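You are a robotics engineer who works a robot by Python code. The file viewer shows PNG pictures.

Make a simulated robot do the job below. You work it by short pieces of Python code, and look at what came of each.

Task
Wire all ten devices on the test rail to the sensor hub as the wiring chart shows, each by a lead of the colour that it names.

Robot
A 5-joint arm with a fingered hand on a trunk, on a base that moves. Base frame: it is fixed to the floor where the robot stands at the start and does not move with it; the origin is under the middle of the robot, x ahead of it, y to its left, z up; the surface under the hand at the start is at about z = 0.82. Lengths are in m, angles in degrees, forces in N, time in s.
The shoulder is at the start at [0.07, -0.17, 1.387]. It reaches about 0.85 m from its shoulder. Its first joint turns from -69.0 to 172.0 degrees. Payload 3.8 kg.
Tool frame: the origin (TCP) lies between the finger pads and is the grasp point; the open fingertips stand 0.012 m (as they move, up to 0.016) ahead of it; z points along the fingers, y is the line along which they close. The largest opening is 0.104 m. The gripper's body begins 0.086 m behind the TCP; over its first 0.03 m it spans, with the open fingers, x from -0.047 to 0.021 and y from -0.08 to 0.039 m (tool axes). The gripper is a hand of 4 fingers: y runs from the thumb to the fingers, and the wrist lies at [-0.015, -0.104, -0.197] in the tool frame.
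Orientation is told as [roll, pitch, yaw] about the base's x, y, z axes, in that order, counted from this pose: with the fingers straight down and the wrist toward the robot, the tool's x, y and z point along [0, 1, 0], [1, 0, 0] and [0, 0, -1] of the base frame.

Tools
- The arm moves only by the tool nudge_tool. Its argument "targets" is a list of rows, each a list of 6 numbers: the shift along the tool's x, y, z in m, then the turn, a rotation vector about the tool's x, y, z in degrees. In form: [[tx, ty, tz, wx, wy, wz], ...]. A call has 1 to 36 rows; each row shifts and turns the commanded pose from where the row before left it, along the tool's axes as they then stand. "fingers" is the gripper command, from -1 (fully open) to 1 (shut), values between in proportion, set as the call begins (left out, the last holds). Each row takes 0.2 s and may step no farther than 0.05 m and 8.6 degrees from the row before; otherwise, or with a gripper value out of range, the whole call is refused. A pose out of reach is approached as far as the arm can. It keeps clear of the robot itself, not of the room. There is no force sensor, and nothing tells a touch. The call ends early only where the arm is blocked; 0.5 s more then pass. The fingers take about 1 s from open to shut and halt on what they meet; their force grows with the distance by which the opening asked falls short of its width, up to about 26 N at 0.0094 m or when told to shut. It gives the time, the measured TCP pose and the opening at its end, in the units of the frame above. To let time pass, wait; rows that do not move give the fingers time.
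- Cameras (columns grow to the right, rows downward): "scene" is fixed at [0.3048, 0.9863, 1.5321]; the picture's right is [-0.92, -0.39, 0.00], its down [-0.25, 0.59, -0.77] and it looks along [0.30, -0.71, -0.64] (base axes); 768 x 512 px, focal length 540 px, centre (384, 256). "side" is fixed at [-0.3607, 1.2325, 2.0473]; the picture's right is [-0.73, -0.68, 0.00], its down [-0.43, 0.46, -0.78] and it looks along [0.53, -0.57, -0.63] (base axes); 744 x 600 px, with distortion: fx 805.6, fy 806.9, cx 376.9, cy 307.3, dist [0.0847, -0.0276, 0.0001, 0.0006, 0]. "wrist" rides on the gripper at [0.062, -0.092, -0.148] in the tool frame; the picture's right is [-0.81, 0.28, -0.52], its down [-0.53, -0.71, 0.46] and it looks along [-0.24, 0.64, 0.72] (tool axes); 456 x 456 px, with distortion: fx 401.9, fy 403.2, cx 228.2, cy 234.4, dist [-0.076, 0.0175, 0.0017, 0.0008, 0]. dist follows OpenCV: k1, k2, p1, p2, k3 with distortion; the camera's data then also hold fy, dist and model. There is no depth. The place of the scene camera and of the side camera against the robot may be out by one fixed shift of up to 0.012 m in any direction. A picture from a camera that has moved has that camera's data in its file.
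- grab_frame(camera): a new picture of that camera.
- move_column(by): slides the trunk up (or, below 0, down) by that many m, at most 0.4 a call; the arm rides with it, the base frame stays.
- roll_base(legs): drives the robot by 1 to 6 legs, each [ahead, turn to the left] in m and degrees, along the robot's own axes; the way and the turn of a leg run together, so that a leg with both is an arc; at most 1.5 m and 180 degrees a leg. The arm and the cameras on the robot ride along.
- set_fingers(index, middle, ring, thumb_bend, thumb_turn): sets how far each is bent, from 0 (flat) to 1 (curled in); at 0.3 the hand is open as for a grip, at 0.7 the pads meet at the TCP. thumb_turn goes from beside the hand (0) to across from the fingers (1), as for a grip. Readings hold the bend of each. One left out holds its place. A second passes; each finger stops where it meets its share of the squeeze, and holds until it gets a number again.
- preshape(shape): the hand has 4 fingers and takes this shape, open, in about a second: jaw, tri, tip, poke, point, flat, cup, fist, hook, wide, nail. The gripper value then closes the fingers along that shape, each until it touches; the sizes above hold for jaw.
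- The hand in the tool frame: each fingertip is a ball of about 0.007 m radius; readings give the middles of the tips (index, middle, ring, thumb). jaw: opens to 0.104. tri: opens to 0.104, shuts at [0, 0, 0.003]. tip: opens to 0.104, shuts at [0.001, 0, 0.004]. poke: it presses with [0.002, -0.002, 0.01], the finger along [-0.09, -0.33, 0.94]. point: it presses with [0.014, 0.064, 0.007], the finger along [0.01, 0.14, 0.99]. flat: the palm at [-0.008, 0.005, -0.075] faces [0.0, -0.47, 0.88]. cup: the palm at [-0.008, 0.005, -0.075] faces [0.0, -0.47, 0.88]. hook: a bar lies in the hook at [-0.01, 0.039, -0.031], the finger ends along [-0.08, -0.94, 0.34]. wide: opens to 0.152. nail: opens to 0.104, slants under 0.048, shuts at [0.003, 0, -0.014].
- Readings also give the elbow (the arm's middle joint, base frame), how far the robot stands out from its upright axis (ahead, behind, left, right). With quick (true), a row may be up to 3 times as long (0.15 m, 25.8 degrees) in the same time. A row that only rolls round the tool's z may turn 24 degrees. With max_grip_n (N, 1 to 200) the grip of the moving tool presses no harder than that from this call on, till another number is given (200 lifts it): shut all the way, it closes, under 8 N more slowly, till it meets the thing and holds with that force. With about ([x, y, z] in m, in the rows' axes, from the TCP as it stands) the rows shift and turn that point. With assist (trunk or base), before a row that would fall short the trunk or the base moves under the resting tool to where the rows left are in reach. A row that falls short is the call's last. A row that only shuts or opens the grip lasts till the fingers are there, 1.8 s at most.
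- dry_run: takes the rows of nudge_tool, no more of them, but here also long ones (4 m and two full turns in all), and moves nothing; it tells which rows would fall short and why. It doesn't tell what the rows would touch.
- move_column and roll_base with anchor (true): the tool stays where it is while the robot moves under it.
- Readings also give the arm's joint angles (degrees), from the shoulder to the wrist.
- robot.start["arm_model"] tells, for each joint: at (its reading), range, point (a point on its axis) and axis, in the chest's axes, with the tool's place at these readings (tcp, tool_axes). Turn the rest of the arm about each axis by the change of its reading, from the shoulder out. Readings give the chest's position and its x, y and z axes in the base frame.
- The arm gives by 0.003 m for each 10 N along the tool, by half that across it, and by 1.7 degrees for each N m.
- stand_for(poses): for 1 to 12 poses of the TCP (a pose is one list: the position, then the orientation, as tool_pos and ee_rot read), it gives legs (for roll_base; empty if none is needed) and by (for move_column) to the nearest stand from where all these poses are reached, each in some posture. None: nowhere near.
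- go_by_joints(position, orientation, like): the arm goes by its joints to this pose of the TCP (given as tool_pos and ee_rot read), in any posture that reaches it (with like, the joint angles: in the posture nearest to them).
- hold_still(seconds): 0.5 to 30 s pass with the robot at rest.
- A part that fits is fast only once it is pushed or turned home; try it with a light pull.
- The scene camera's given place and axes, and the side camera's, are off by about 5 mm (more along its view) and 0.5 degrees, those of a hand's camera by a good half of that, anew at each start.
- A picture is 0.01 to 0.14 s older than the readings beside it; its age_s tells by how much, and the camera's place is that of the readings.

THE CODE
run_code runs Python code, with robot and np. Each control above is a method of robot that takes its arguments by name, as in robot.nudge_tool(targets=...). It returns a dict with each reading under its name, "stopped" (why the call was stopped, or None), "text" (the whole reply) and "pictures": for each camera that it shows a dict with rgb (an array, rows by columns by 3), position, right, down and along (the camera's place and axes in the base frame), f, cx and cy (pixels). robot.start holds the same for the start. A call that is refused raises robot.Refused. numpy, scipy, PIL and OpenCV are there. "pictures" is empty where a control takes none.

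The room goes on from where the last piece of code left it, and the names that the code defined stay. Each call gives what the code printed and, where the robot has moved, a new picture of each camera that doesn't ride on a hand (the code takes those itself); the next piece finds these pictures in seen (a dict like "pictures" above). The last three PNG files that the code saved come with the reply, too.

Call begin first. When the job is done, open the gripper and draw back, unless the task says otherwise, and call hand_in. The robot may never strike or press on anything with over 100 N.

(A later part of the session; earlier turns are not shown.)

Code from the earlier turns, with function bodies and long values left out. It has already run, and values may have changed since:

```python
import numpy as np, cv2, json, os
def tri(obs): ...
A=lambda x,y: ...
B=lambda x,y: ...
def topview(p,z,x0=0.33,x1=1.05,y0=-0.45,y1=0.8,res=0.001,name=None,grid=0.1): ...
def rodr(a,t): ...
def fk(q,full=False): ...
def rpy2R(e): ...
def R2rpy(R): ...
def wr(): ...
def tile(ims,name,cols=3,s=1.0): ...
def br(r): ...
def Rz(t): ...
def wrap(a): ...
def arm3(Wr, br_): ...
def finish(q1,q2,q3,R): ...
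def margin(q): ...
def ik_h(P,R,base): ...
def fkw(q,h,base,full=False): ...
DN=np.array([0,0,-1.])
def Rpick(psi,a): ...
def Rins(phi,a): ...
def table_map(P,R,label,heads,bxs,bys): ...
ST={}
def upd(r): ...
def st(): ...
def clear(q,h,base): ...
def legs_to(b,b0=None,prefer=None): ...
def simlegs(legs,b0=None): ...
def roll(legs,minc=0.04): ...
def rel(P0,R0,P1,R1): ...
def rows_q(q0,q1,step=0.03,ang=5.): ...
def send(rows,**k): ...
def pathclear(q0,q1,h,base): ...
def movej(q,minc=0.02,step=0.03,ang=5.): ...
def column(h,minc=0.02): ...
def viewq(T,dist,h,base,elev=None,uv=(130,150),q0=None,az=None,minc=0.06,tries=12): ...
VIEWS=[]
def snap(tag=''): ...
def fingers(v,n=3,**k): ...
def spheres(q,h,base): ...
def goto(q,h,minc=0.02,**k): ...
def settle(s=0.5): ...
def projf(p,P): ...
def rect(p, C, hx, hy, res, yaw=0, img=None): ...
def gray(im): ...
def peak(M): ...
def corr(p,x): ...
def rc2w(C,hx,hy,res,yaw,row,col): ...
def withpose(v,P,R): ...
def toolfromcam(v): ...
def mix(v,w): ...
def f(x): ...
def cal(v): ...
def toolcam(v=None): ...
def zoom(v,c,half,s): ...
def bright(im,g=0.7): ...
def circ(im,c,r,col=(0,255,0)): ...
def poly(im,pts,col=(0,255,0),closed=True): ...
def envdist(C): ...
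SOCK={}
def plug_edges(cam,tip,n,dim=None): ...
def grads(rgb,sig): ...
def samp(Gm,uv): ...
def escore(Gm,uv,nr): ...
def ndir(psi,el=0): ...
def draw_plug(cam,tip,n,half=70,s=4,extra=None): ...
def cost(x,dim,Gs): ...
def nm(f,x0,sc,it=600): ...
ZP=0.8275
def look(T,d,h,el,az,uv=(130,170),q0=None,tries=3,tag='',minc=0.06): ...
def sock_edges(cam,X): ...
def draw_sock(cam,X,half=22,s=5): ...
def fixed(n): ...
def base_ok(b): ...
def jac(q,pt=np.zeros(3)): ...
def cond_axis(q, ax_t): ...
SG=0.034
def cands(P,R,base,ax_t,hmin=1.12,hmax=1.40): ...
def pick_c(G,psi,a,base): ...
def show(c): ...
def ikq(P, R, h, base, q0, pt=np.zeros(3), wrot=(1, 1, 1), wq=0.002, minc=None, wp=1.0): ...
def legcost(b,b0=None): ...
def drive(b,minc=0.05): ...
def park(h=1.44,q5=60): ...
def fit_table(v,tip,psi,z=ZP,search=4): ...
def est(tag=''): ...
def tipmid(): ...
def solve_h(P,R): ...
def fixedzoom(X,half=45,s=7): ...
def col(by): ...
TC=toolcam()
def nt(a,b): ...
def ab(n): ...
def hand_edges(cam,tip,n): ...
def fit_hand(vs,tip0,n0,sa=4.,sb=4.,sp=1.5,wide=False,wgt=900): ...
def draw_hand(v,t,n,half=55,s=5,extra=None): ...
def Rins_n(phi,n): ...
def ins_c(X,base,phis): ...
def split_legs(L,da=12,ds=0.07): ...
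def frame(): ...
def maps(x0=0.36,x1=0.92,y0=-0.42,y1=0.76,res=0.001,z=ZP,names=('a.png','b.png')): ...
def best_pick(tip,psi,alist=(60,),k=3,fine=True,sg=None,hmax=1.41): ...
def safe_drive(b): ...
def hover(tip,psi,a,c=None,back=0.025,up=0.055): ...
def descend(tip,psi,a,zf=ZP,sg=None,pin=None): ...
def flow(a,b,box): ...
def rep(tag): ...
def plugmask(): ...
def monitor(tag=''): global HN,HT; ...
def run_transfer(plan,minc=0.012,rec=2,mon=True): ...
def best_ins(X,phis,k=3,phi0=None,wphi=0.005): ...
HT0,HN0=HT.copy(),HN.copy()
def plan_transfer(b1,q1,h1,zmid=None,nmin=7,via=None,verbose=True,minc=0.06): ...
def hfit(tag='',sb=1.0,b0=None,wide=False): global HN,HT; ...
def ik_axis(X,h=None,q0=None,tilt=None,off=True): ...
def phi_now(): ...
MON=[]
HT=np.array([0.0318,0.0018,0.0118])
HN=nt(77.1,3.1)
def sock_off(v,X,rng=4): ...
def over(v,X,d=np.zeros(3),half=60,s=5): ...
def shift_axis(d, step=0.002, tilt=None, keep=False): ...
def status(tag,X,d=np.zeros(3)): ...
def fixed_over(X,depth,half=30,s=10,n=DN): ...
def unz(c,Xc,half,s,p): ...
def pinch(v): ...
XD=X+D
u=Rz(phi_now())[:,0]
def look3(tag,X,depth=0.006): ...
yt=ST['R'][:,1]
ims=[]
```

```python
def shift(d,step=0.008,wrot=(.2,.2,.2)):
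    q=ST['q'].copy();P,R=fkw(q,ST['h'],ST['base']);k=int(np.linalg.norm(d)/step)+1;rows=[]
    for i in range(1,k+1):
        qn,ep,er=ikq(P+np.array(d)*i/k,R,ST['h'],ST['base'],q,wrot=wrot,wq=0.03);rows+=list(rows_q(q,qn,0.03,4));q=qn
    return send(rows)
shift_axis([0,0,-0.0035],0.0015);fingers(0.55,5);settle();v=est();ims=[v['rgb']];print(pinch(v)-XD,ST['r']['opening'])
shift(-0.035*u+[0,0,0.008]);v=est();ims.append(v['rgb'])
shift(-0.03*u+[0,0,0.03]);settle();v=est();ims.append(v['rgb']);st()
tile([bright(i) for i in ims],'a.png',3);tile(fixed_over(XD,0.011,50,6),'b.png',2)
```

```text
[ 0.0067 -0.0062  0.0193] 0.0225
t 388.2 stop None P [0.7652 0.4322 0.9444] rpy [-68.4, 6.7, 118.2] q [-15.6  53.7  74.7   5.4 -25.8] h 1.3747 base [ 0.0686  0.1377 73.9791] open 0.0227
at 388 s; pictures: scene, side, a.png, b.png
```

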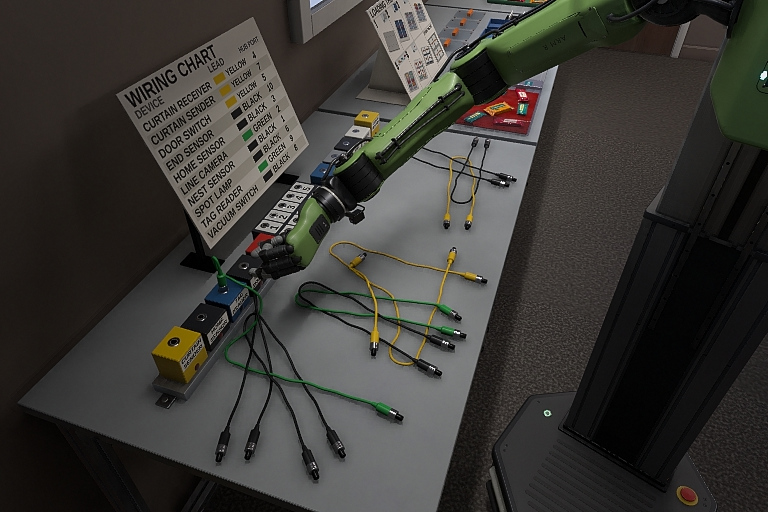

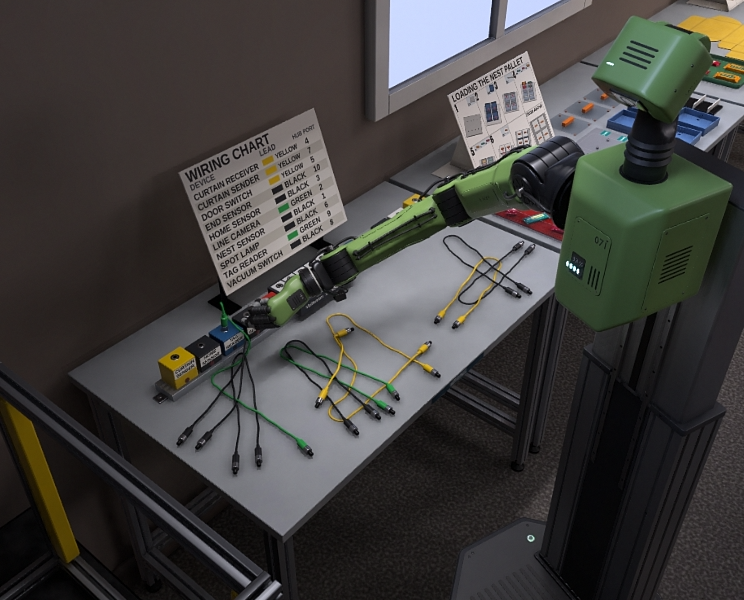

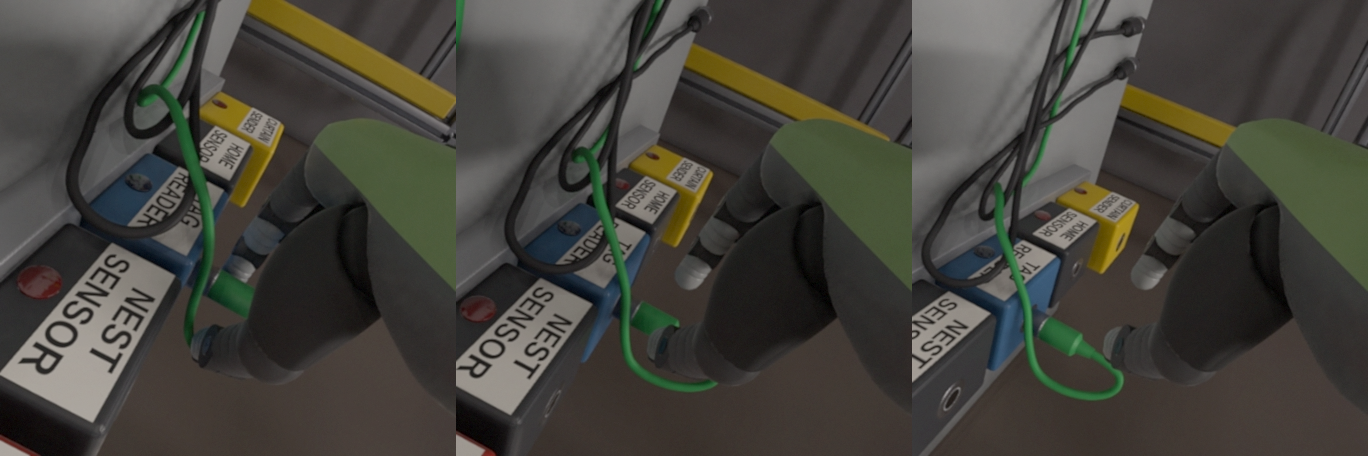

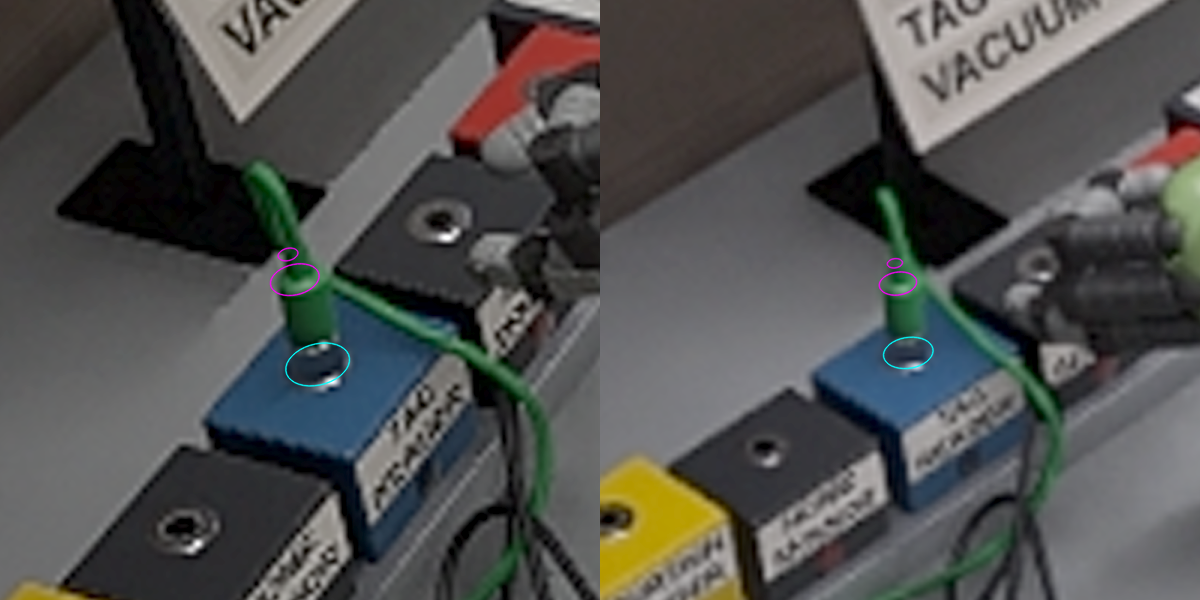

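```python
v=est();t_=XD-[0,0,0.0113];tile([draw_plug(v,t_,DN,50,6)],'c.png',1)
shift(np.array([-0.03,-0.02,0.05]),0.02);goto([-45,85,110,-30,30],1.44,0.04);st()
maps(0.38,0.88,0.05,0.75,0.0006);
```

```text
t 393.5 stop None P [0.6543 0.3803 1.0332] rpy [-40.7, 11.0, 107.4] q [-45.1  85.1 110.3 -30.2  30. ] h 1.4418 base [ 0.0691  0.1388 73.9791] open 0.0227
at 394 s; pictures: scene, side, c.png, a.png, b.png
```

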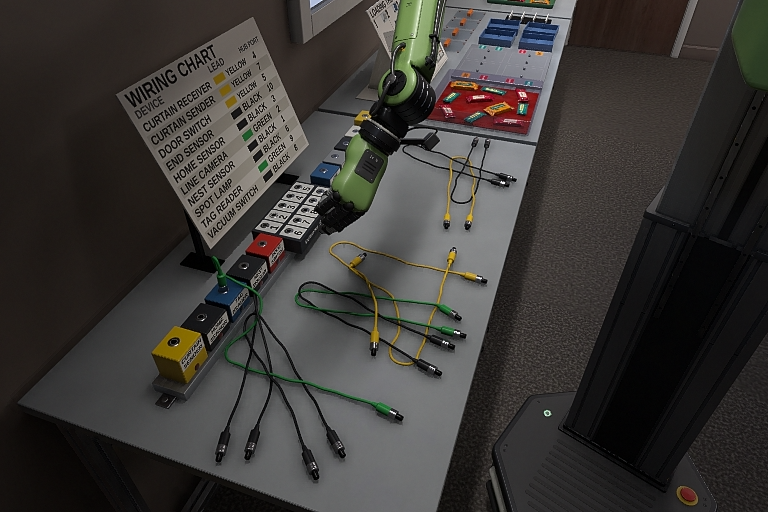

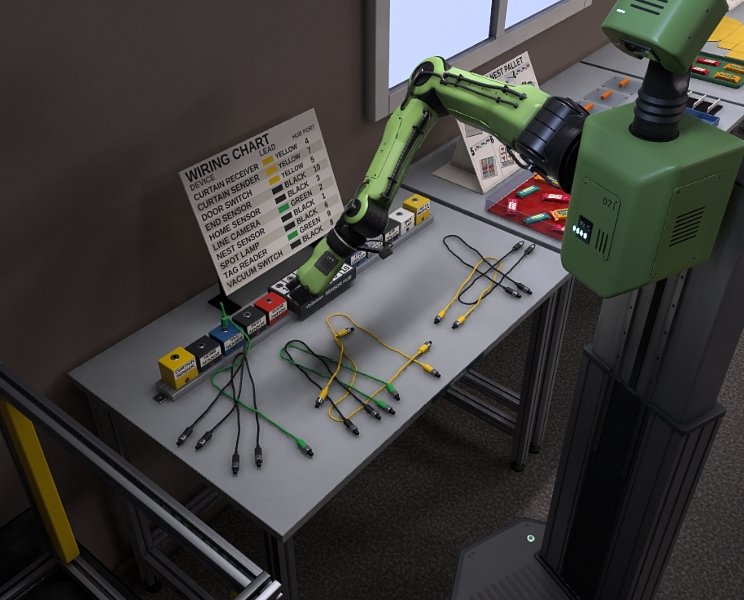

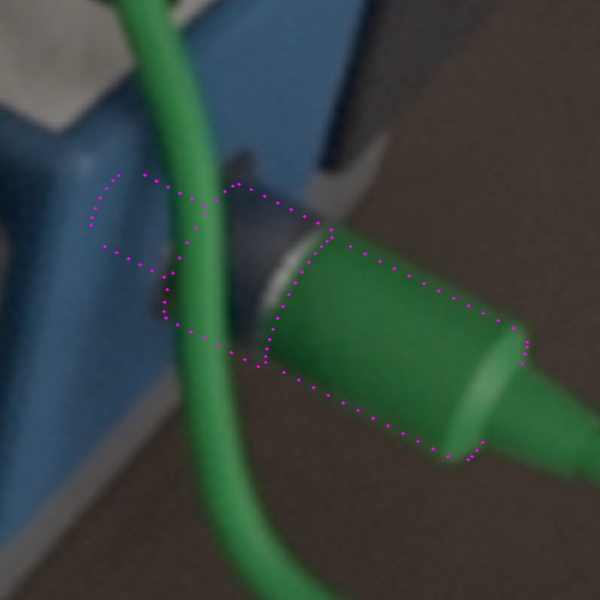

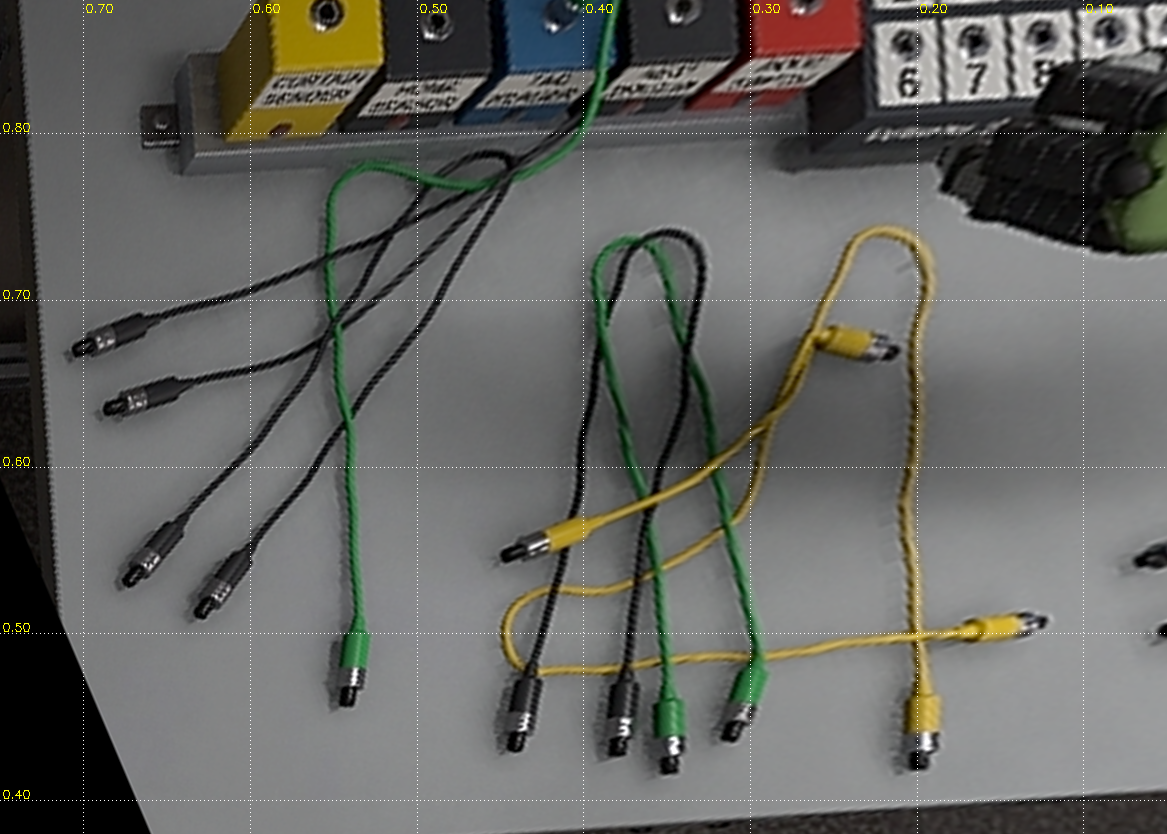

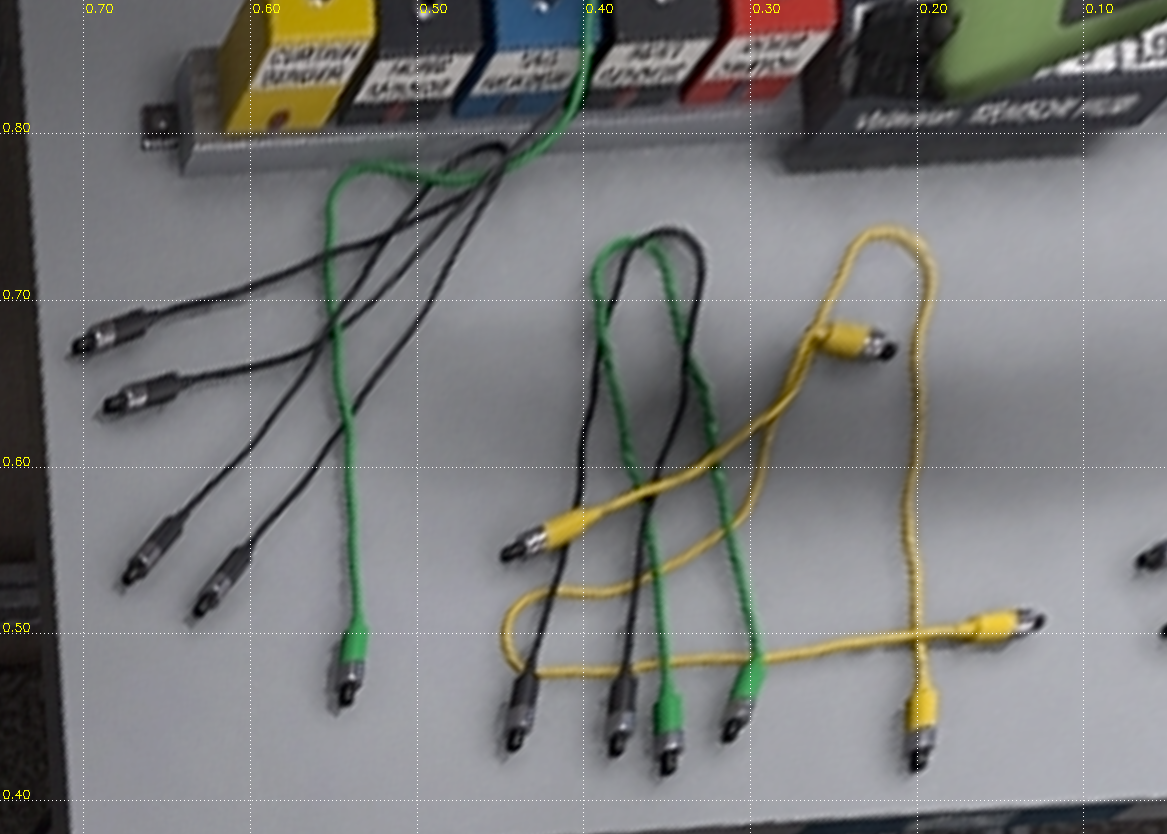

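```python
def fit3d(vs,tip,psi,el=0,search=4,zs=(0,2,4)):
    g1=[grads(v['rgb'],0.8) for v in vs];g2=[grads(v['rgb'],1.8) for v in vs]
    def un(x): n=ndir(x[3],x[4]);return x[:3]/1000+0.022*n,n
    def f(x,gs):
        t,n=un(x);low=min(t[2]-0.0113*n[2],t[2]-0.044*n[2])
        return -np.mean([escore(g,*plug_edges(v,t,n)[:2]) for g,v in zip(gs,vs)])+(x[4]/15)**2/900+(max(0,0.8265-low)*1000)**2/300
    c0=(np.array(tip)-0.022*ndir(psi,el))*1000
    st_=sorted([(f(x,g2),i,x) for i,x in enumerate([np.r_[c0+[a,b,z],psi+p_,el] for a in np.arange(-search,search+.1,2) for b in np.arange(-search,search+.1,2) for z in zs for p_ in(-5,5)])])[:3]
    best=min((nm(lambda x:f(x,g1),nm(lambda x:f(x,g2),x,[1,1,1,3,3],150).x,[.6,.6,.6,2,2],300) for _,_,x in st_),key=lambda s:s.fun)
    t,n=un(best.x);print('plug3d',t,'psi %.1f el %.1f s %.3f'%(best.x[3],best.x[4],-best.fun));return t,best.x[3],best.x[4]
tip=np.array([0.546,0.450,ZP+0.001]);psi=111
cs=best_pick(tip,psi);c=cs[0];safe_drive(c['base']);st();fingers(0.5,3)
ims=[];v1=cal(look(tip-0.02*ndir(psi),0.25,max(1.3,min(1.44,c['h']+0.1)),75,None,q0=c['q'],tries=3,tag='plug',minc=0.05))
v,tip,psi=hover(tip,psi,60,c,back=0.03)
tip,psi,el=fit3d([v,v1],tip,psi)
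tile([draw_plug(x,tip,ndir(psi,el),80,4) for x in(v1,v)],'a.png',2)
```

```text
{'tot': np.float64(1.0), 'score': np.float64(1.0), 'base': array([ 0.069,  0.139, 73.979]), 'h': np.float64(1.221), 'q': array([-42.257,  77.531, 122.078, -46.32 , 134.66 ]), 'sl': np.float64(-4.546), 'a': np.int64(60)}
{'tot': np.float64(0.91), 'score': np.float64(1.0), 'base': array([ 0.097,  0.235, 63.979]), 'h': np.float64(1.27), 'q': array([-39.494,  55.711, 121.99 , -40.214, 105.802]), 'sl': np.float64(-1.025), 'a': np.int64(60)}
{'tot': np.float64(0.845), 'score': np.float64(1.0), 'base': array([ 0.028, -0.005, 93.979]), 'h': np.float64(1.262), 'q': array([-45.48 ,  79.253,  98.106, -35.929, 151.319]), 'sl': np.float64(-4.929), 'a': np.int64(60)}
t 393.5 stop None P [0.6543 0.3803 1.0332] rpy [-40.7, 11.0, 107.4] q [-45.1  85.1 110.3 -30.2  30. ] h 1.4418 base [ 0.0691  0.1388 73.9791] open 0.0227
q [-58.     116.9535 107.4062 -12.6052  37.9692] cost 0.35 clear 0.085
plug [0.5452 0.4466 0.8285] 114.77291499150795 0.23937540517785041
plug3d [0.5477 0.4467 0.8242] psi 109.6 el -11.1 s 0.226
at 407 s; pictures: scene, side, a.png
```

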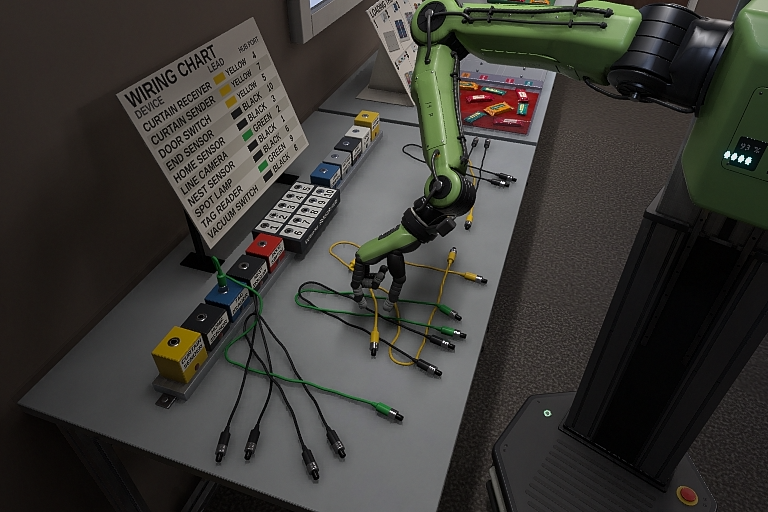

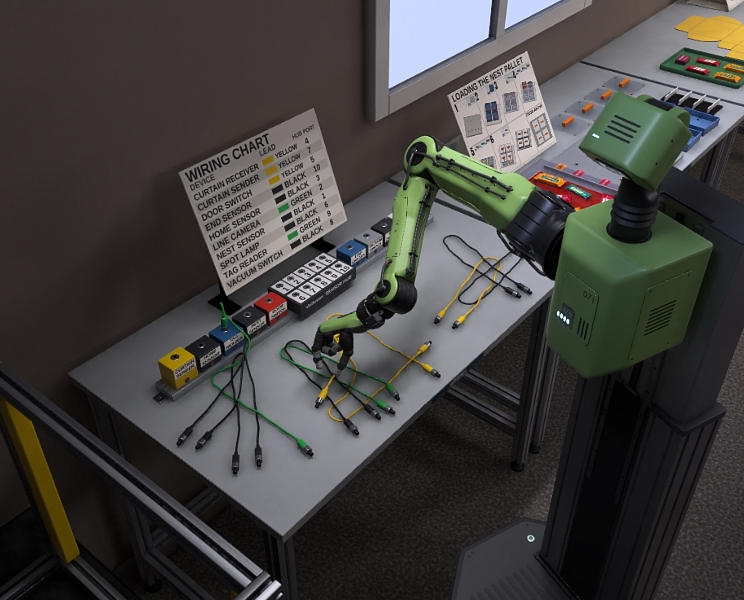

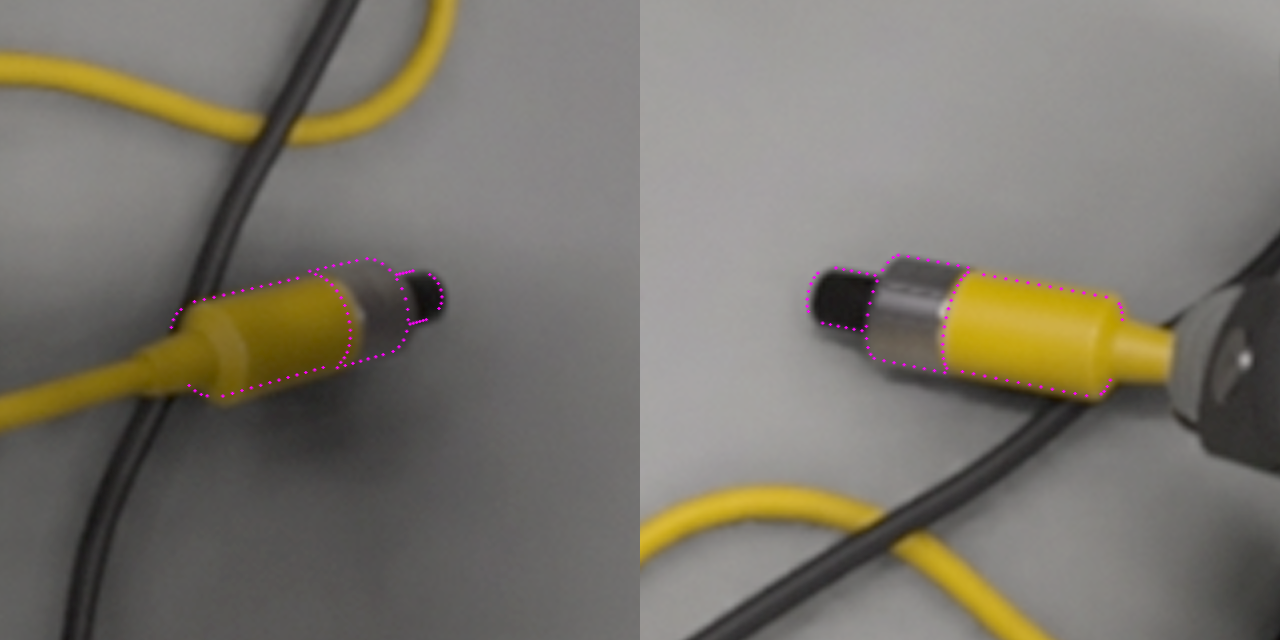

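```python
def grasp(tip,psi,el=0,a=60,sg=SG,press=0.003,F=12,zf=0.8285):
    global HT,HN,HT0,HN0,MON,SGH
    n=ndir(psi,el);MON=[]
    v=descend(tip,psi,a,zf=zf,sg=sg*np.cos(np.radians(el)));col(-press);settle();v=est('pressed');print('pressed',ST['r']['fingertips'][0],ST['r']['fingertips'][3])
    t0_,n0=v['Rm'].T@(tip-v['Pm']),v['Rm'].T@n;MON.append(draw_hand(v,t0_,n0,60,2.5))
    fingers(1.0,6,max_grip_n=7);settle();v=est('shut');print('shut',ST['r']['opening'])
    t,n_,s_=fit_hand([v],t0_,n0,3,5,1.5);MON.append(draw_hand(v,t,n_,60,2.5));SGH=sg
    col(press+0.012);HT0,HN0=t,n_;HT,HN=t,n_;settle();hfit('lift',sb=2)
    if ST['r']['opening']<0.004: raise RuntimeError('missed')
    fingers(1.0,3,max_grip_n=F);settle();v=hfit('firm',sb=2);HT0,HN0=HT.copy(),HN.copy()
    m=tipmid()-HT;print('grip s',-m@HN,'plug beyond the tips (mm)',-1000*m@np.cross(HN,[0,1,0]),ST['r']['fingertips'][0],ST['r']['fingertips'][3]);return v
try: v=grasp(tip,psi,el,a=68,sg=0.029)
finally: tile(MON,'a.png',4,1.2)
tile(fixedzoom(ST['P'],40,8),'b.png',2,0.8)
```

```text
pre err [-0.7031 -1.5218  1.7847] [ 0.2227 -0.0494  0.058 ]
down [-1.3643 -1.5072  1.5082] [[0.0001, 0.02, 0.0042], [-0.0081, -0.0045, -0.0467], [-0.0249, -0.0069, -0.0552], [0.0007, -0.0194, 0.0024]]
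pressed [0.0001, 0.02, 0.0042] [0.0005, -0.0186, 0.0029]
shut 0.0118
lift t 416.9 open 0.0091 tip [23.  -4.2 22.8] ab [52.1 -2.3] G [-3.8 -2.8  1.9] s 0.248 world n [-0.36  0.89 -0.27]
firm t 418.2 open 0.008 tip [23.1 -3.8 22.7] ab [52.4 -1.4] G [-3.8 -2.9  1.9] s 0.248 world n [-0.35  0.9  -0.27]
grip s 0.029409018010896033 plug beyond the tips (mm) 1.3824869406346525 [0.0012, 0.0074, 0.0044] [0.0001, -0.0171, 0.0028]
at 418 s; pictures: scene, side, a.png, b.png
```

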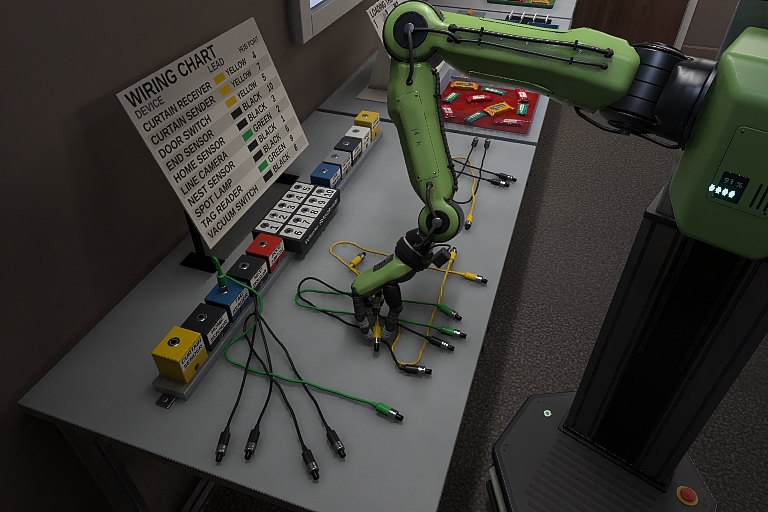

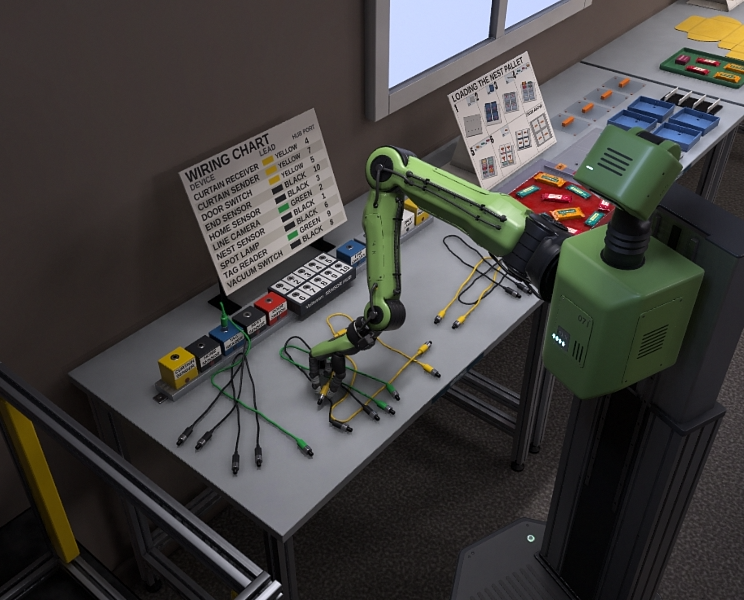

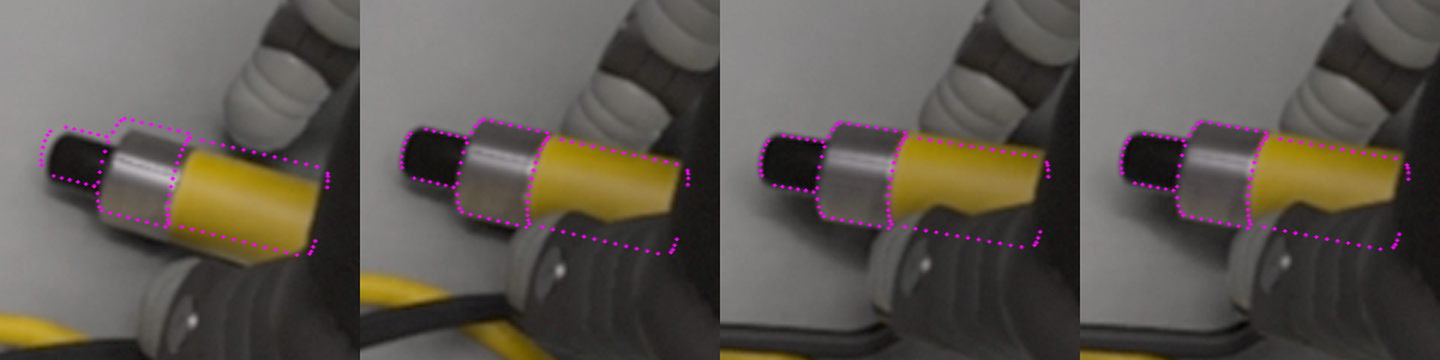

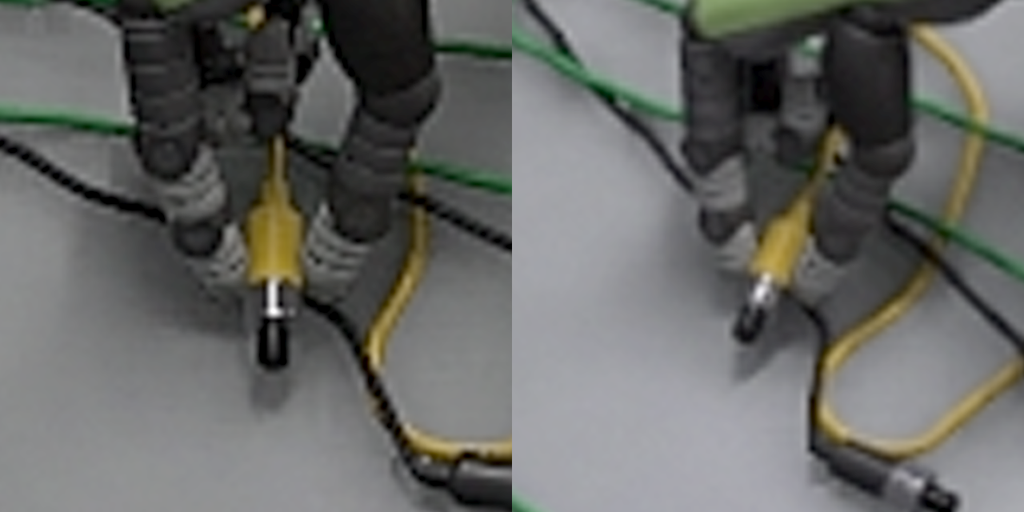

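```python
def fit_hand2(v,tip0,n0,sa=6.,sb=3.,sperp=2.,sy=0.8,fixedc=None,wide=False,wgt=900,b0=None,ybias=0.0005,tips=None):
    g1=grads(v['rgb'],0.8);g2=grads(v['rgb'],1.6);a0,bb=ab(n0);b0=bb if b0 is None else b0
    tp=v['tips'] if tips is None else tips;m=(tp[0]+tp[3])/2;s0=(tip0-m)@n0;G0=tip0-s0*n0
    fg=[(c,grads(c['rgb'],0.7)) for c in (fixedc or [])]
    def un(x): n=nt(x[3],x[4]);return x[:3]/1000+0.02*n,n
    def f(x,g,fx=False):
        t,n=un(x);e=hand_edges(TC,t,n);G_=t-s0*n;d=(G_-G0)*1000
        c=-escore(g,e[0],e[1])+((d[0]**2+d[2]**2)/sperp**2+((G_[1]-m[1]-ybias)*1000/sy)**2+((x[3]-a0)/sa)**2+((x[4]-b0)/sb)**2)/wgt
        if fx:
            for cam,gg in fg: c-=0.6*escore(gg,*plug_edges(cam,v['Pm']+v['Rm']@t,v['Rm']@n)[:2])
        return c
    starts=[];rayd=(G0-TC['position']);rayd/=np.linalg.norm(rayd);G1=G0+rayd*(m[1]+ybias-G0[1])/rayd[1]*0.7
    for da in (np.arange(-24,25,6) if wide else (-5,0,5)):
        for db in (-3,0,3):
            for ds in (-3,0,3):
                for dy in (-1.5,0,1.5):
                    n=nt(a0+da,b0+db);x=np.r_[(G1+(s0-0.02)*n)*1000+ds*n+[0,dy,0],a0+da,b0+db];starts.append((f(x,g2),x))
    starts.sort(key=lambda s:s[0])
    best=min((nm(lambda x:f(x,g1),nm(lambda x:f(x,g2),x,[1,1,1,3,3],120).x,[.5,.5,.5,2,2],300) for _,x in starts[:2]),key=lambda s:s.fun)
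    if fg: best=nm(lambda x:f(x,g1,True),best.x,[.7,.7,.7,2,2],400)
    t,n=un(best.x);e=hand_edges(TC,t,n);return t,n,escore(g1,e[0],e[1])
def descr(v,t,n):
    m=(v['tips'][0]+v['tips'][3])/2;d=t-m;s=d@n;o=np.cross(n,[0,1,0]);o/=np.linalg.norm(o);G_=d-s*n
    return 'tip %s ab %s grip s %.1f out %.1f side %.1f'%(np.round(t*1000,1),np.round(ab(n),1),s*1000,G_@o*1000,G_[1]*1000)
fc=[fixed('scene'),fixed('side')]
for kw in (dict(),dict(sy=20,sperp=20),dict(fixedc=fc,sy=3,sperp=5,sb=6),dict(fixedc=fc[:1],sy=3,sperp=5,sb=6),dict(fixedc=fc)):
    t,n,s_=fit_hand2(v,HT,HN,**kw);print(list(kw),descr(v,t,n),s_)
tile([draw_hand(v,t,n,50,5)]+[draw_plug(c,v['Pm']+v['Rm']@t,v['Rm']@n,21,12) for c in fc],'a.png',3)
```

```text
[] tip [23.4 -4.4 21.4] ab [52.1 -0.9] grip s 28.9 out 0.1 side 0.9 0.2501654912906881
['sy', 'sperp'] tip [23.4 -4.5 21.2] ab [51.9 -1. ] grip s 28.8 out -0.2 side 0.8 0.25021790241602115
['fixedc', 'sy', 'sperp', 'sb'] tip [23.7 -5.3 20.1] ab [51.6 -1.6] grip s 28.3 out -1.4 side 0.4 0.24906322637055095
['fixedc', 'sy', 'sperp', 'sb'] tip [23.7 -5.3 20. ] ab [51.9 -1.6] grip s 28.3 out -1.4 side 0.3 0.24907549071506518
['fixedc'] tip [23.7 -5.2 20.2] ab [51.8 -1.6] grip s 28.4 out -1.2 side 0.4 0.24917490547322652
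at 418 s; pictures: a.png
```

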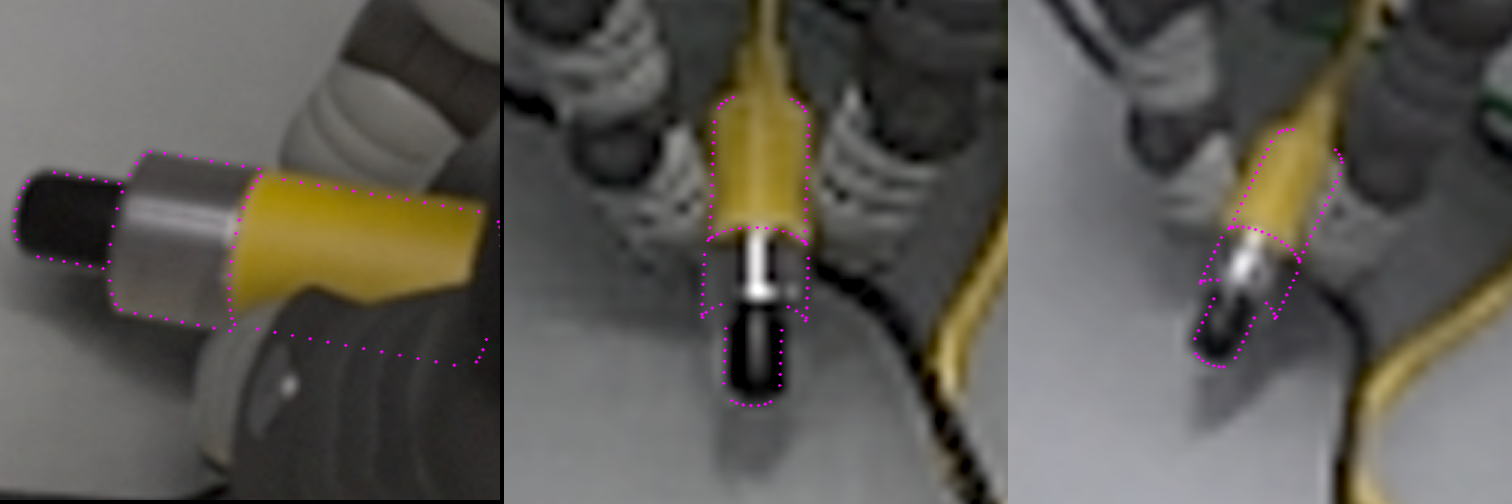

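```python
HT,HN=t,n;HT0,HN0=t.copy(),n.copy()
def hfit(tag='',sb=2.,wide=False,fixedc=None,draw=True):
    global HT,HN
    v=est(tag);t,n,s_=fit_hand2(v,HT,HN,sb=sb,b0=0.5*(ab(HN)[1]+ab(HN0)[1]),wide=wide,fixedc=fixedc,ybias=0.0002,sperp=1.5);HT,HN=t,n;v['s']=s_
    if draw: MON.append(draw_hand(v,t,n,60,2.5))
    print(tag,'open',ST['r']['opening'],descr(v,t,n),'s %.3f'%s_);return v
def monitor(tag=''):
    v=hfit(tag);m=tipmid();d=HT-m;G_=d-(d@HN)*HN
    if ST['r']['opening']<0.003: raise RuntimeError('lost')
    if np.linalg.norm(G_)>0.0045 or abs(ab(HN)[0]-ab(HN0)[0])>14 or np.linalg.norm(HT-HT0)>0.009: raise RuntimeError('slipping')
X=SOCK['sender'];cs=best_ins(X,[-15,-5,5,15,25],phi0=5);c=cs[0]
col(0.04);FR=[];MON=[]
plan=plan_transfer(c['base'],c['q'],c['h']+0.035,zmid=0.93)
assert min(p_['c'] for p_ in plan)>0.025
try: run_transfer(plan)
finally:
    tile(FR,'a.png',2);tile(MON,'b.png',4)
```

```text
{'score': np.float64(0.962), 'base': array([ 0.097,  0.235, 73.979]), 'h': np.float64(1.36), 'q': array([ 10.399,  39.747,  69.867, -31.116, -17.671]), 'k': np.float64(0.519), 'kr': np.float64(0.127), 'cl': np.float64(0.162), 'phi': np.int64(-5), 'tot': np.float64(0.862)}
{'score': np.float64(1.0), 'base': array([ 0.083,  0.187, 73.979]), 'h': np.float64(1.198), 'q': array([ 28.592,  40.648,  78.597, -59.832, -22.76 ]), 'k': np.float64(0.452), 'kr': np.float64(0.131), 'cl': np.float64(0.096), 'phi': np.int64(-15), 'tot': np.float64(0.853)}
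{'score': np.float64(0.976), 'base': array([ 0.111,  0.283, 73.979]), 'h': np.float64(1.337), 'q': array([ -2.86 ,  48.576,  84.446, -36.131,  -4.928]), 'k': np.float64(0.512), 'kr': np.float64(0.203), 'cl': np.float64(0.162), 'phi': np.int64(-5), 'tot': np.float64(0.851)}
[0.   0.72] [-50. 100. 118. -44. 140.] h1.28 P [0.6  0.44 0.91] swing [0.56 0.42 0.89] er [ 1.  5. -6.] c 0.054 0.073
[0.05 0.  ] [-44.  89. 117. -46. 114.] h1.30 P [0.63 0.47 0.93] swing [0.61 0.49 0.91] er [-2.  4. -6.] c 0.080 0.090
[0.05 0.  ] [-39.  79. 114. -48.  88.] h1.32 P [0.67 0.5  0.93] swing [0.65 0.52 0.93] er [-3.  1. -6.] c 0.090 0.092
[ 0.   -0.72] [-24.  62. 104. -40.  61.] h1.34 P [0.71 0.52 0.93] swing [0.67 0.49 0.93] er [-6.  7.  0.] c 0.092 0.073
[0 0] [-13.  53.  95. -37.  35.] h1.36 P [0.74 0.55 0.94] swing [0.71 0.52 0.93] er [-8.  6.  2.] c 0.073 0.060
[0 0] [ -1.  46.  85. -37.   5.] h1.38 P [0.78 0.57 0.96] swing [0.74 0.55 0.94] er [-4. -0.  0.] c 0.060 0.060
[0 0] [ 10.  40.  70. -31. -18.] h1.39 P [0.81 0.6  0.96] swing [0.78 0.57 0.96] er [0. 0. 0.] c 0.060 0.066
6 open 0.0097 tip [24.4 -5.5 19.2] ab [54.3 -1.6] grip s 28.1 out -1.2 side 0.5 s 0.261
5 open 0.0097 tip [25.1 -4.5 18. ] ab [56.6  0. ] grip s 28.5 out -1.2 side 0.9 s 0.227
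4 open 0.0097 tip [26.9 -3.8 14. ] ab [64.8  2.3] grip s 27.8 out -1.2 side 0.9 s 0.247
3 open 0.006 tip [27.3 -2.7 11.1] ab [71.6  2.8] grip s 28.2 out -1.5 side 0.5 s 0.232
Traceback (most recent call last):
  File "code57", line 16, in <module>
    try: run_transfer(plan)
         ~~~~~~~~~~~~^^^^^^
  File "code34", line 27, in run_transfer
    if mon: monitor(str(len(plan)))
            ~~~~~~~^^^^^^^^^^^^^^^^
  File "code57", line 11, in monitor
    if np.linalg.norm(G_)>0.0045 or abs(ab(HN)[0]-ab(HN0)[0])>14 or np.linalg.norm(HT-HT0)>0.009: raise RuntimeError('slipping')
                                                                                                  ^^^^^^^^^^^^^^^^^^^^^^^^^^^^^^
RuntimeError: slipping
at 435 s; pictures: scene, side, a.png, b.png
```

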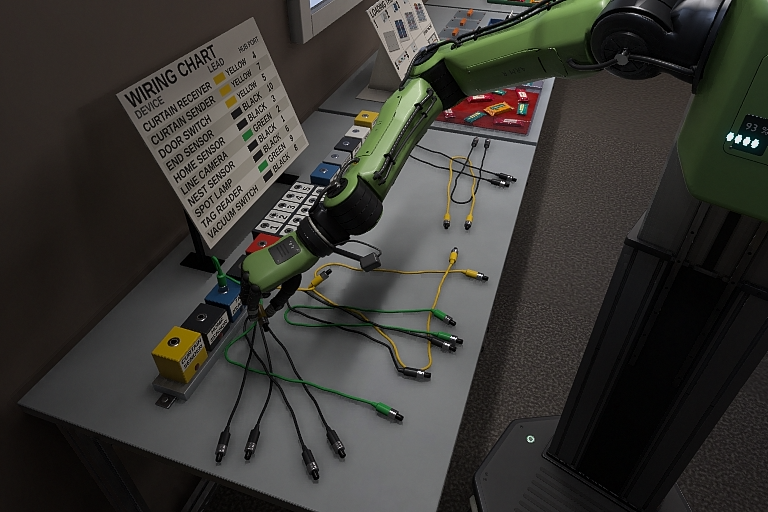

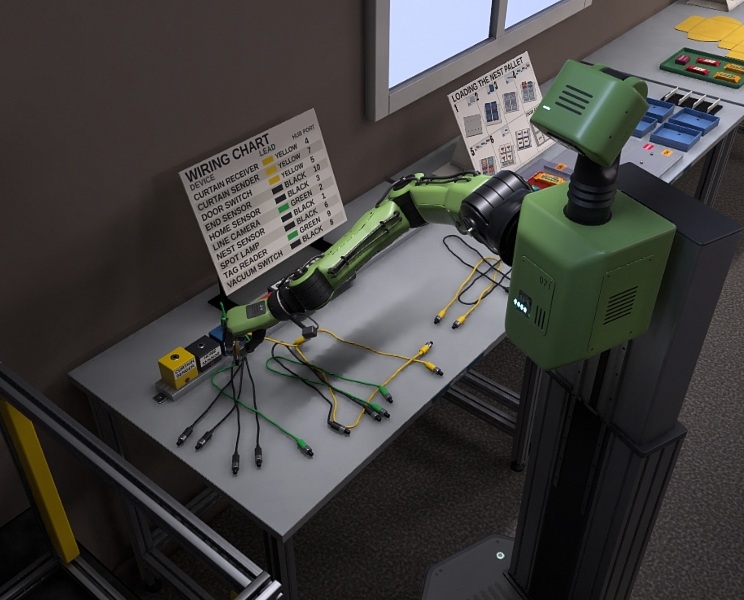

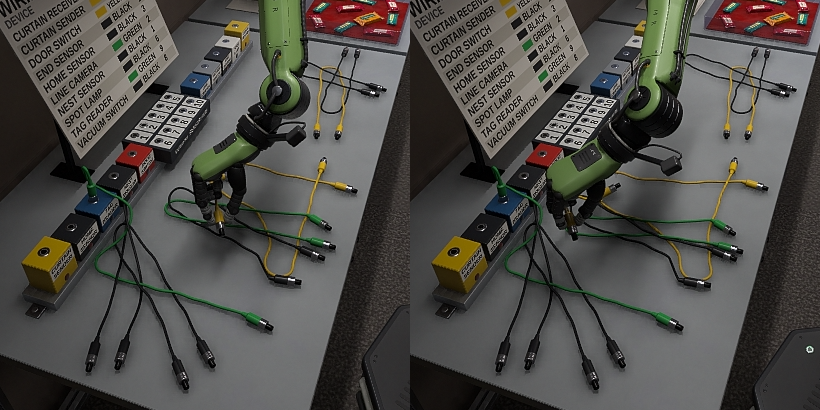

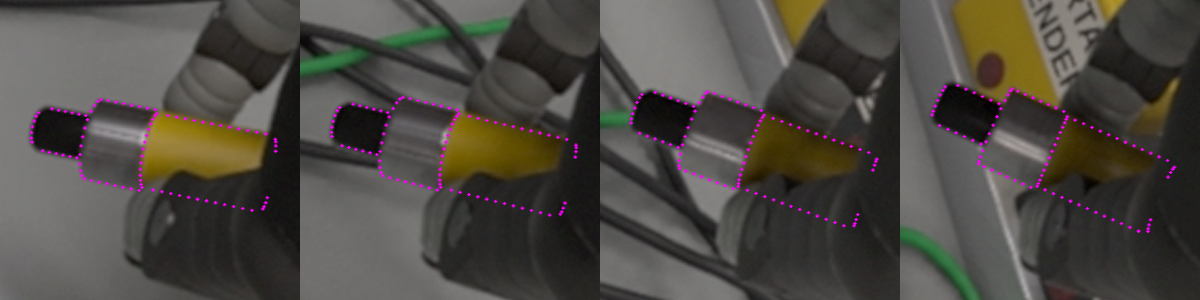

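```python
def monitor(tag=''):
    v=hfit(tag);m=tipmid();d=HT-m;G_=d-(d@HN)*HN;o=np.cross(HN,[0,1,0])
    if ST['r']['opening']<0.002: raise RuntimeError('lost')
    if G_@o>0.003 or abs(G_@o)>0.007 or not 35<ab(HN)[0]<92 or not 0.02<d@HN<0.041: raise RuntimeError('slipping')
MON=[];FR=[]
fingers(1.0,3,max_grip_n=18);settle();monitor('18N')
try:
    run_transfer(plan,rec=1)
    shift([-0.01,0.05,0.0],0.008);frame();monitor('over');shift([0.01,-0.05,0],0.008);settle();monitor('back');frame()
finally:
    tile(FR,'a.png',3);tile(MON,'b.png',4)
st();print(ST['R']@HN,phi_now())
```

```text
18N open 0.0074 tip [28.3 -2.2  5.6] ab [82.9  4.1] grip s 28.1 out -1.4 side 0.5 s 0.218
2 open 0.0074 tip [28.8 -2.9  2.6] ab [89.3  2.7] grip s 28.5 out -1.3 side 0.5 s 0.232
1 open 0.0065 tip [29.  -2.6  0. ] ab [95.  4.] grip s 28.8 out -0.9 side 0.5 s 0.190
Traceback (most recent call last):
  File "code58", line 9, in <module>
    run_transfer(plan,rec=1)
    ~~~~~~~~~~~~^^^^^^^^^^^^
  File "code34", line 27, in run_transfer
    if mon: monitor(str(len(plan)))
            ~~~~~~~^^^^^^^^^^^^^^^^
  File "code58", line 5, in monitor
    if G_@o>0.003 or abs(G_@o)>0.007 or not 35<ab(HN)[0]<92 or not 0.02<d@HN<0.041: raise RuntimeError('slipping')
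                                                                                    ^^^^^^^^^^^^^^^^^^^^^^^^^^^^^^
RuntimeError: slipping
at 449 s; pictures: scene, side, a.png, b.png
```

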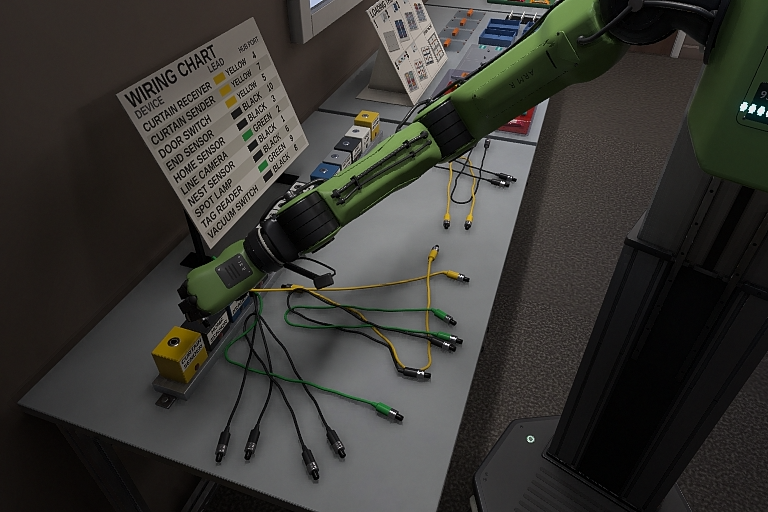

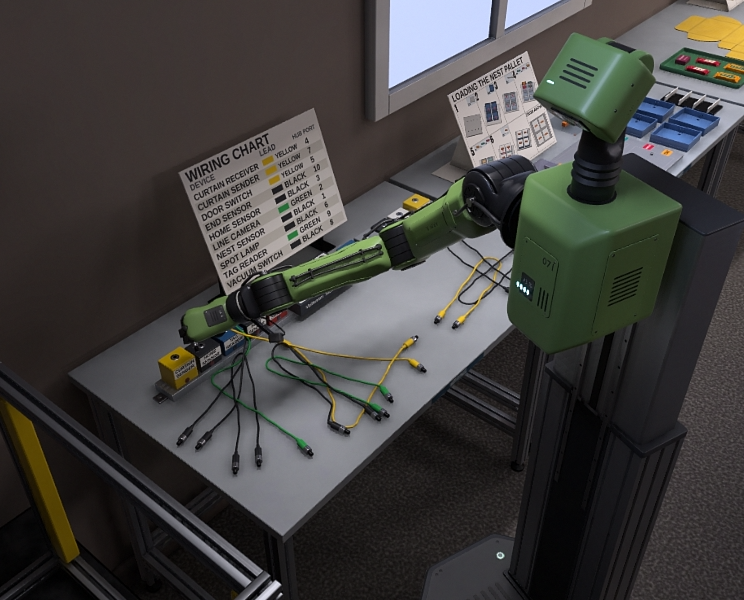

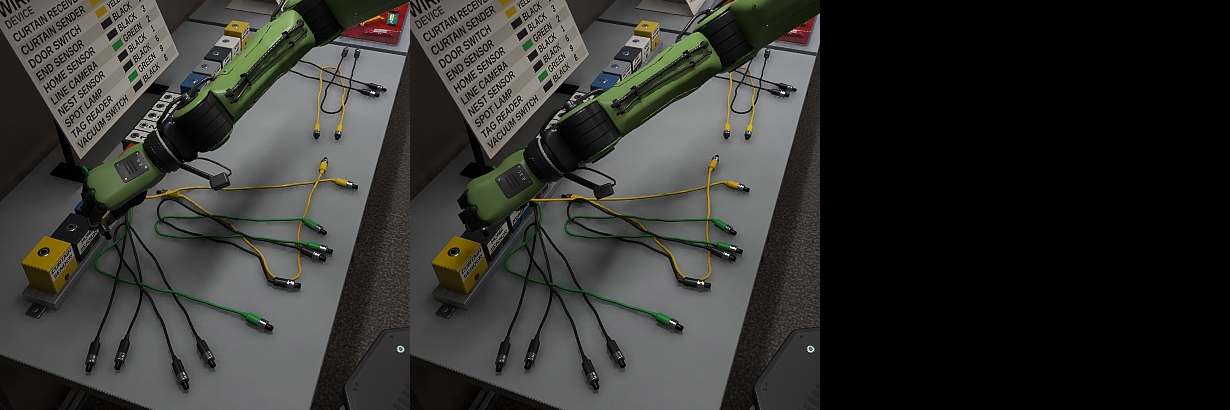

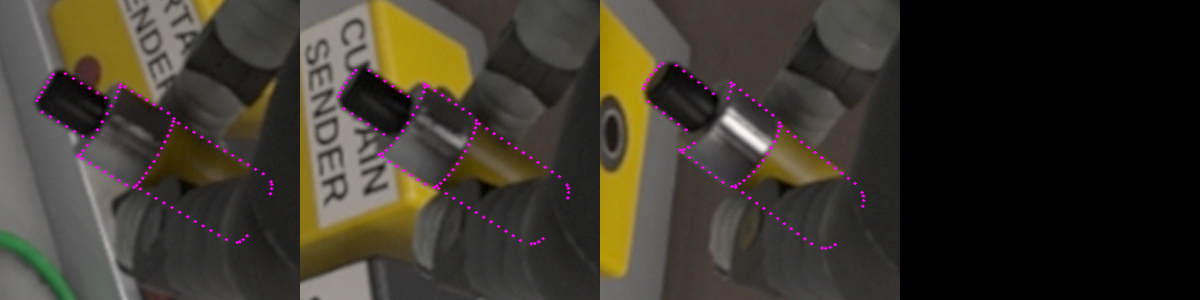

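```python
def monitor(tag=''):
    v=hfit(tag);m=tipmid();d=HT-m;G_=d-(d@HN)*HN;o=np.cross(HN,[0,1,0])
    if ST['r']['opening']<0.002: raise RuntimeError('lost')
    if G_@o>0.003 or abs(G_@o)>0.007 or not 30<ab(HN)[0]<125 or not 0.02<d@HN<0.041: raise RuntimeError('slipping')
MON=[];FR=[]
try:
    run_transfer(plan,rec=1)
    shift([0.0,0.055,0.0],0.008);frame();monitor('over');shift([0.0,-0.055,0],0.008);settle();monitor('back');frame()
finally:
    tile(FR,'a.png',3);tile(MON+[cv2.resize(bright(VIEWS[-1]['rgb']),(300,300))],'b.png',4)
st();print(ST['R']@HN,phi_now());tile(fixedzoom(ST['P'],50,6),'c.png',2)
```

```text
0 open 0.0064 tip [28.7 -1.9 -0.7] ab [97.6  4.5] grip s 28.2 out -1.0 side 0.8 s 0.162
over open 0.0074 tip [28.1 -2.4 -2.9] ab [102.2   3.2] grip s 28.5 out -1.0 side 1.0 s 0.182
back open 0.0079 tip [28.2 -2.9 -6. ] ab [109.6   2.1] grip s 28.9 out 0.1 side 1.0 s 0.163
t 460.7 stop None P [0.8144 0.5982 0.9657] rpy [-51.9, -1.8, 85.1] q [ 10.2  39.9  69.8 -30.6 -17.5] h 1.397 base [ 0.0959  0.235  73.9972] open 0.0079
[-0.8367  0.1256 -0.533 ] -3.4891370954324428
at 461 s; pictures: scene, side, a.png, b.png, c.png
```

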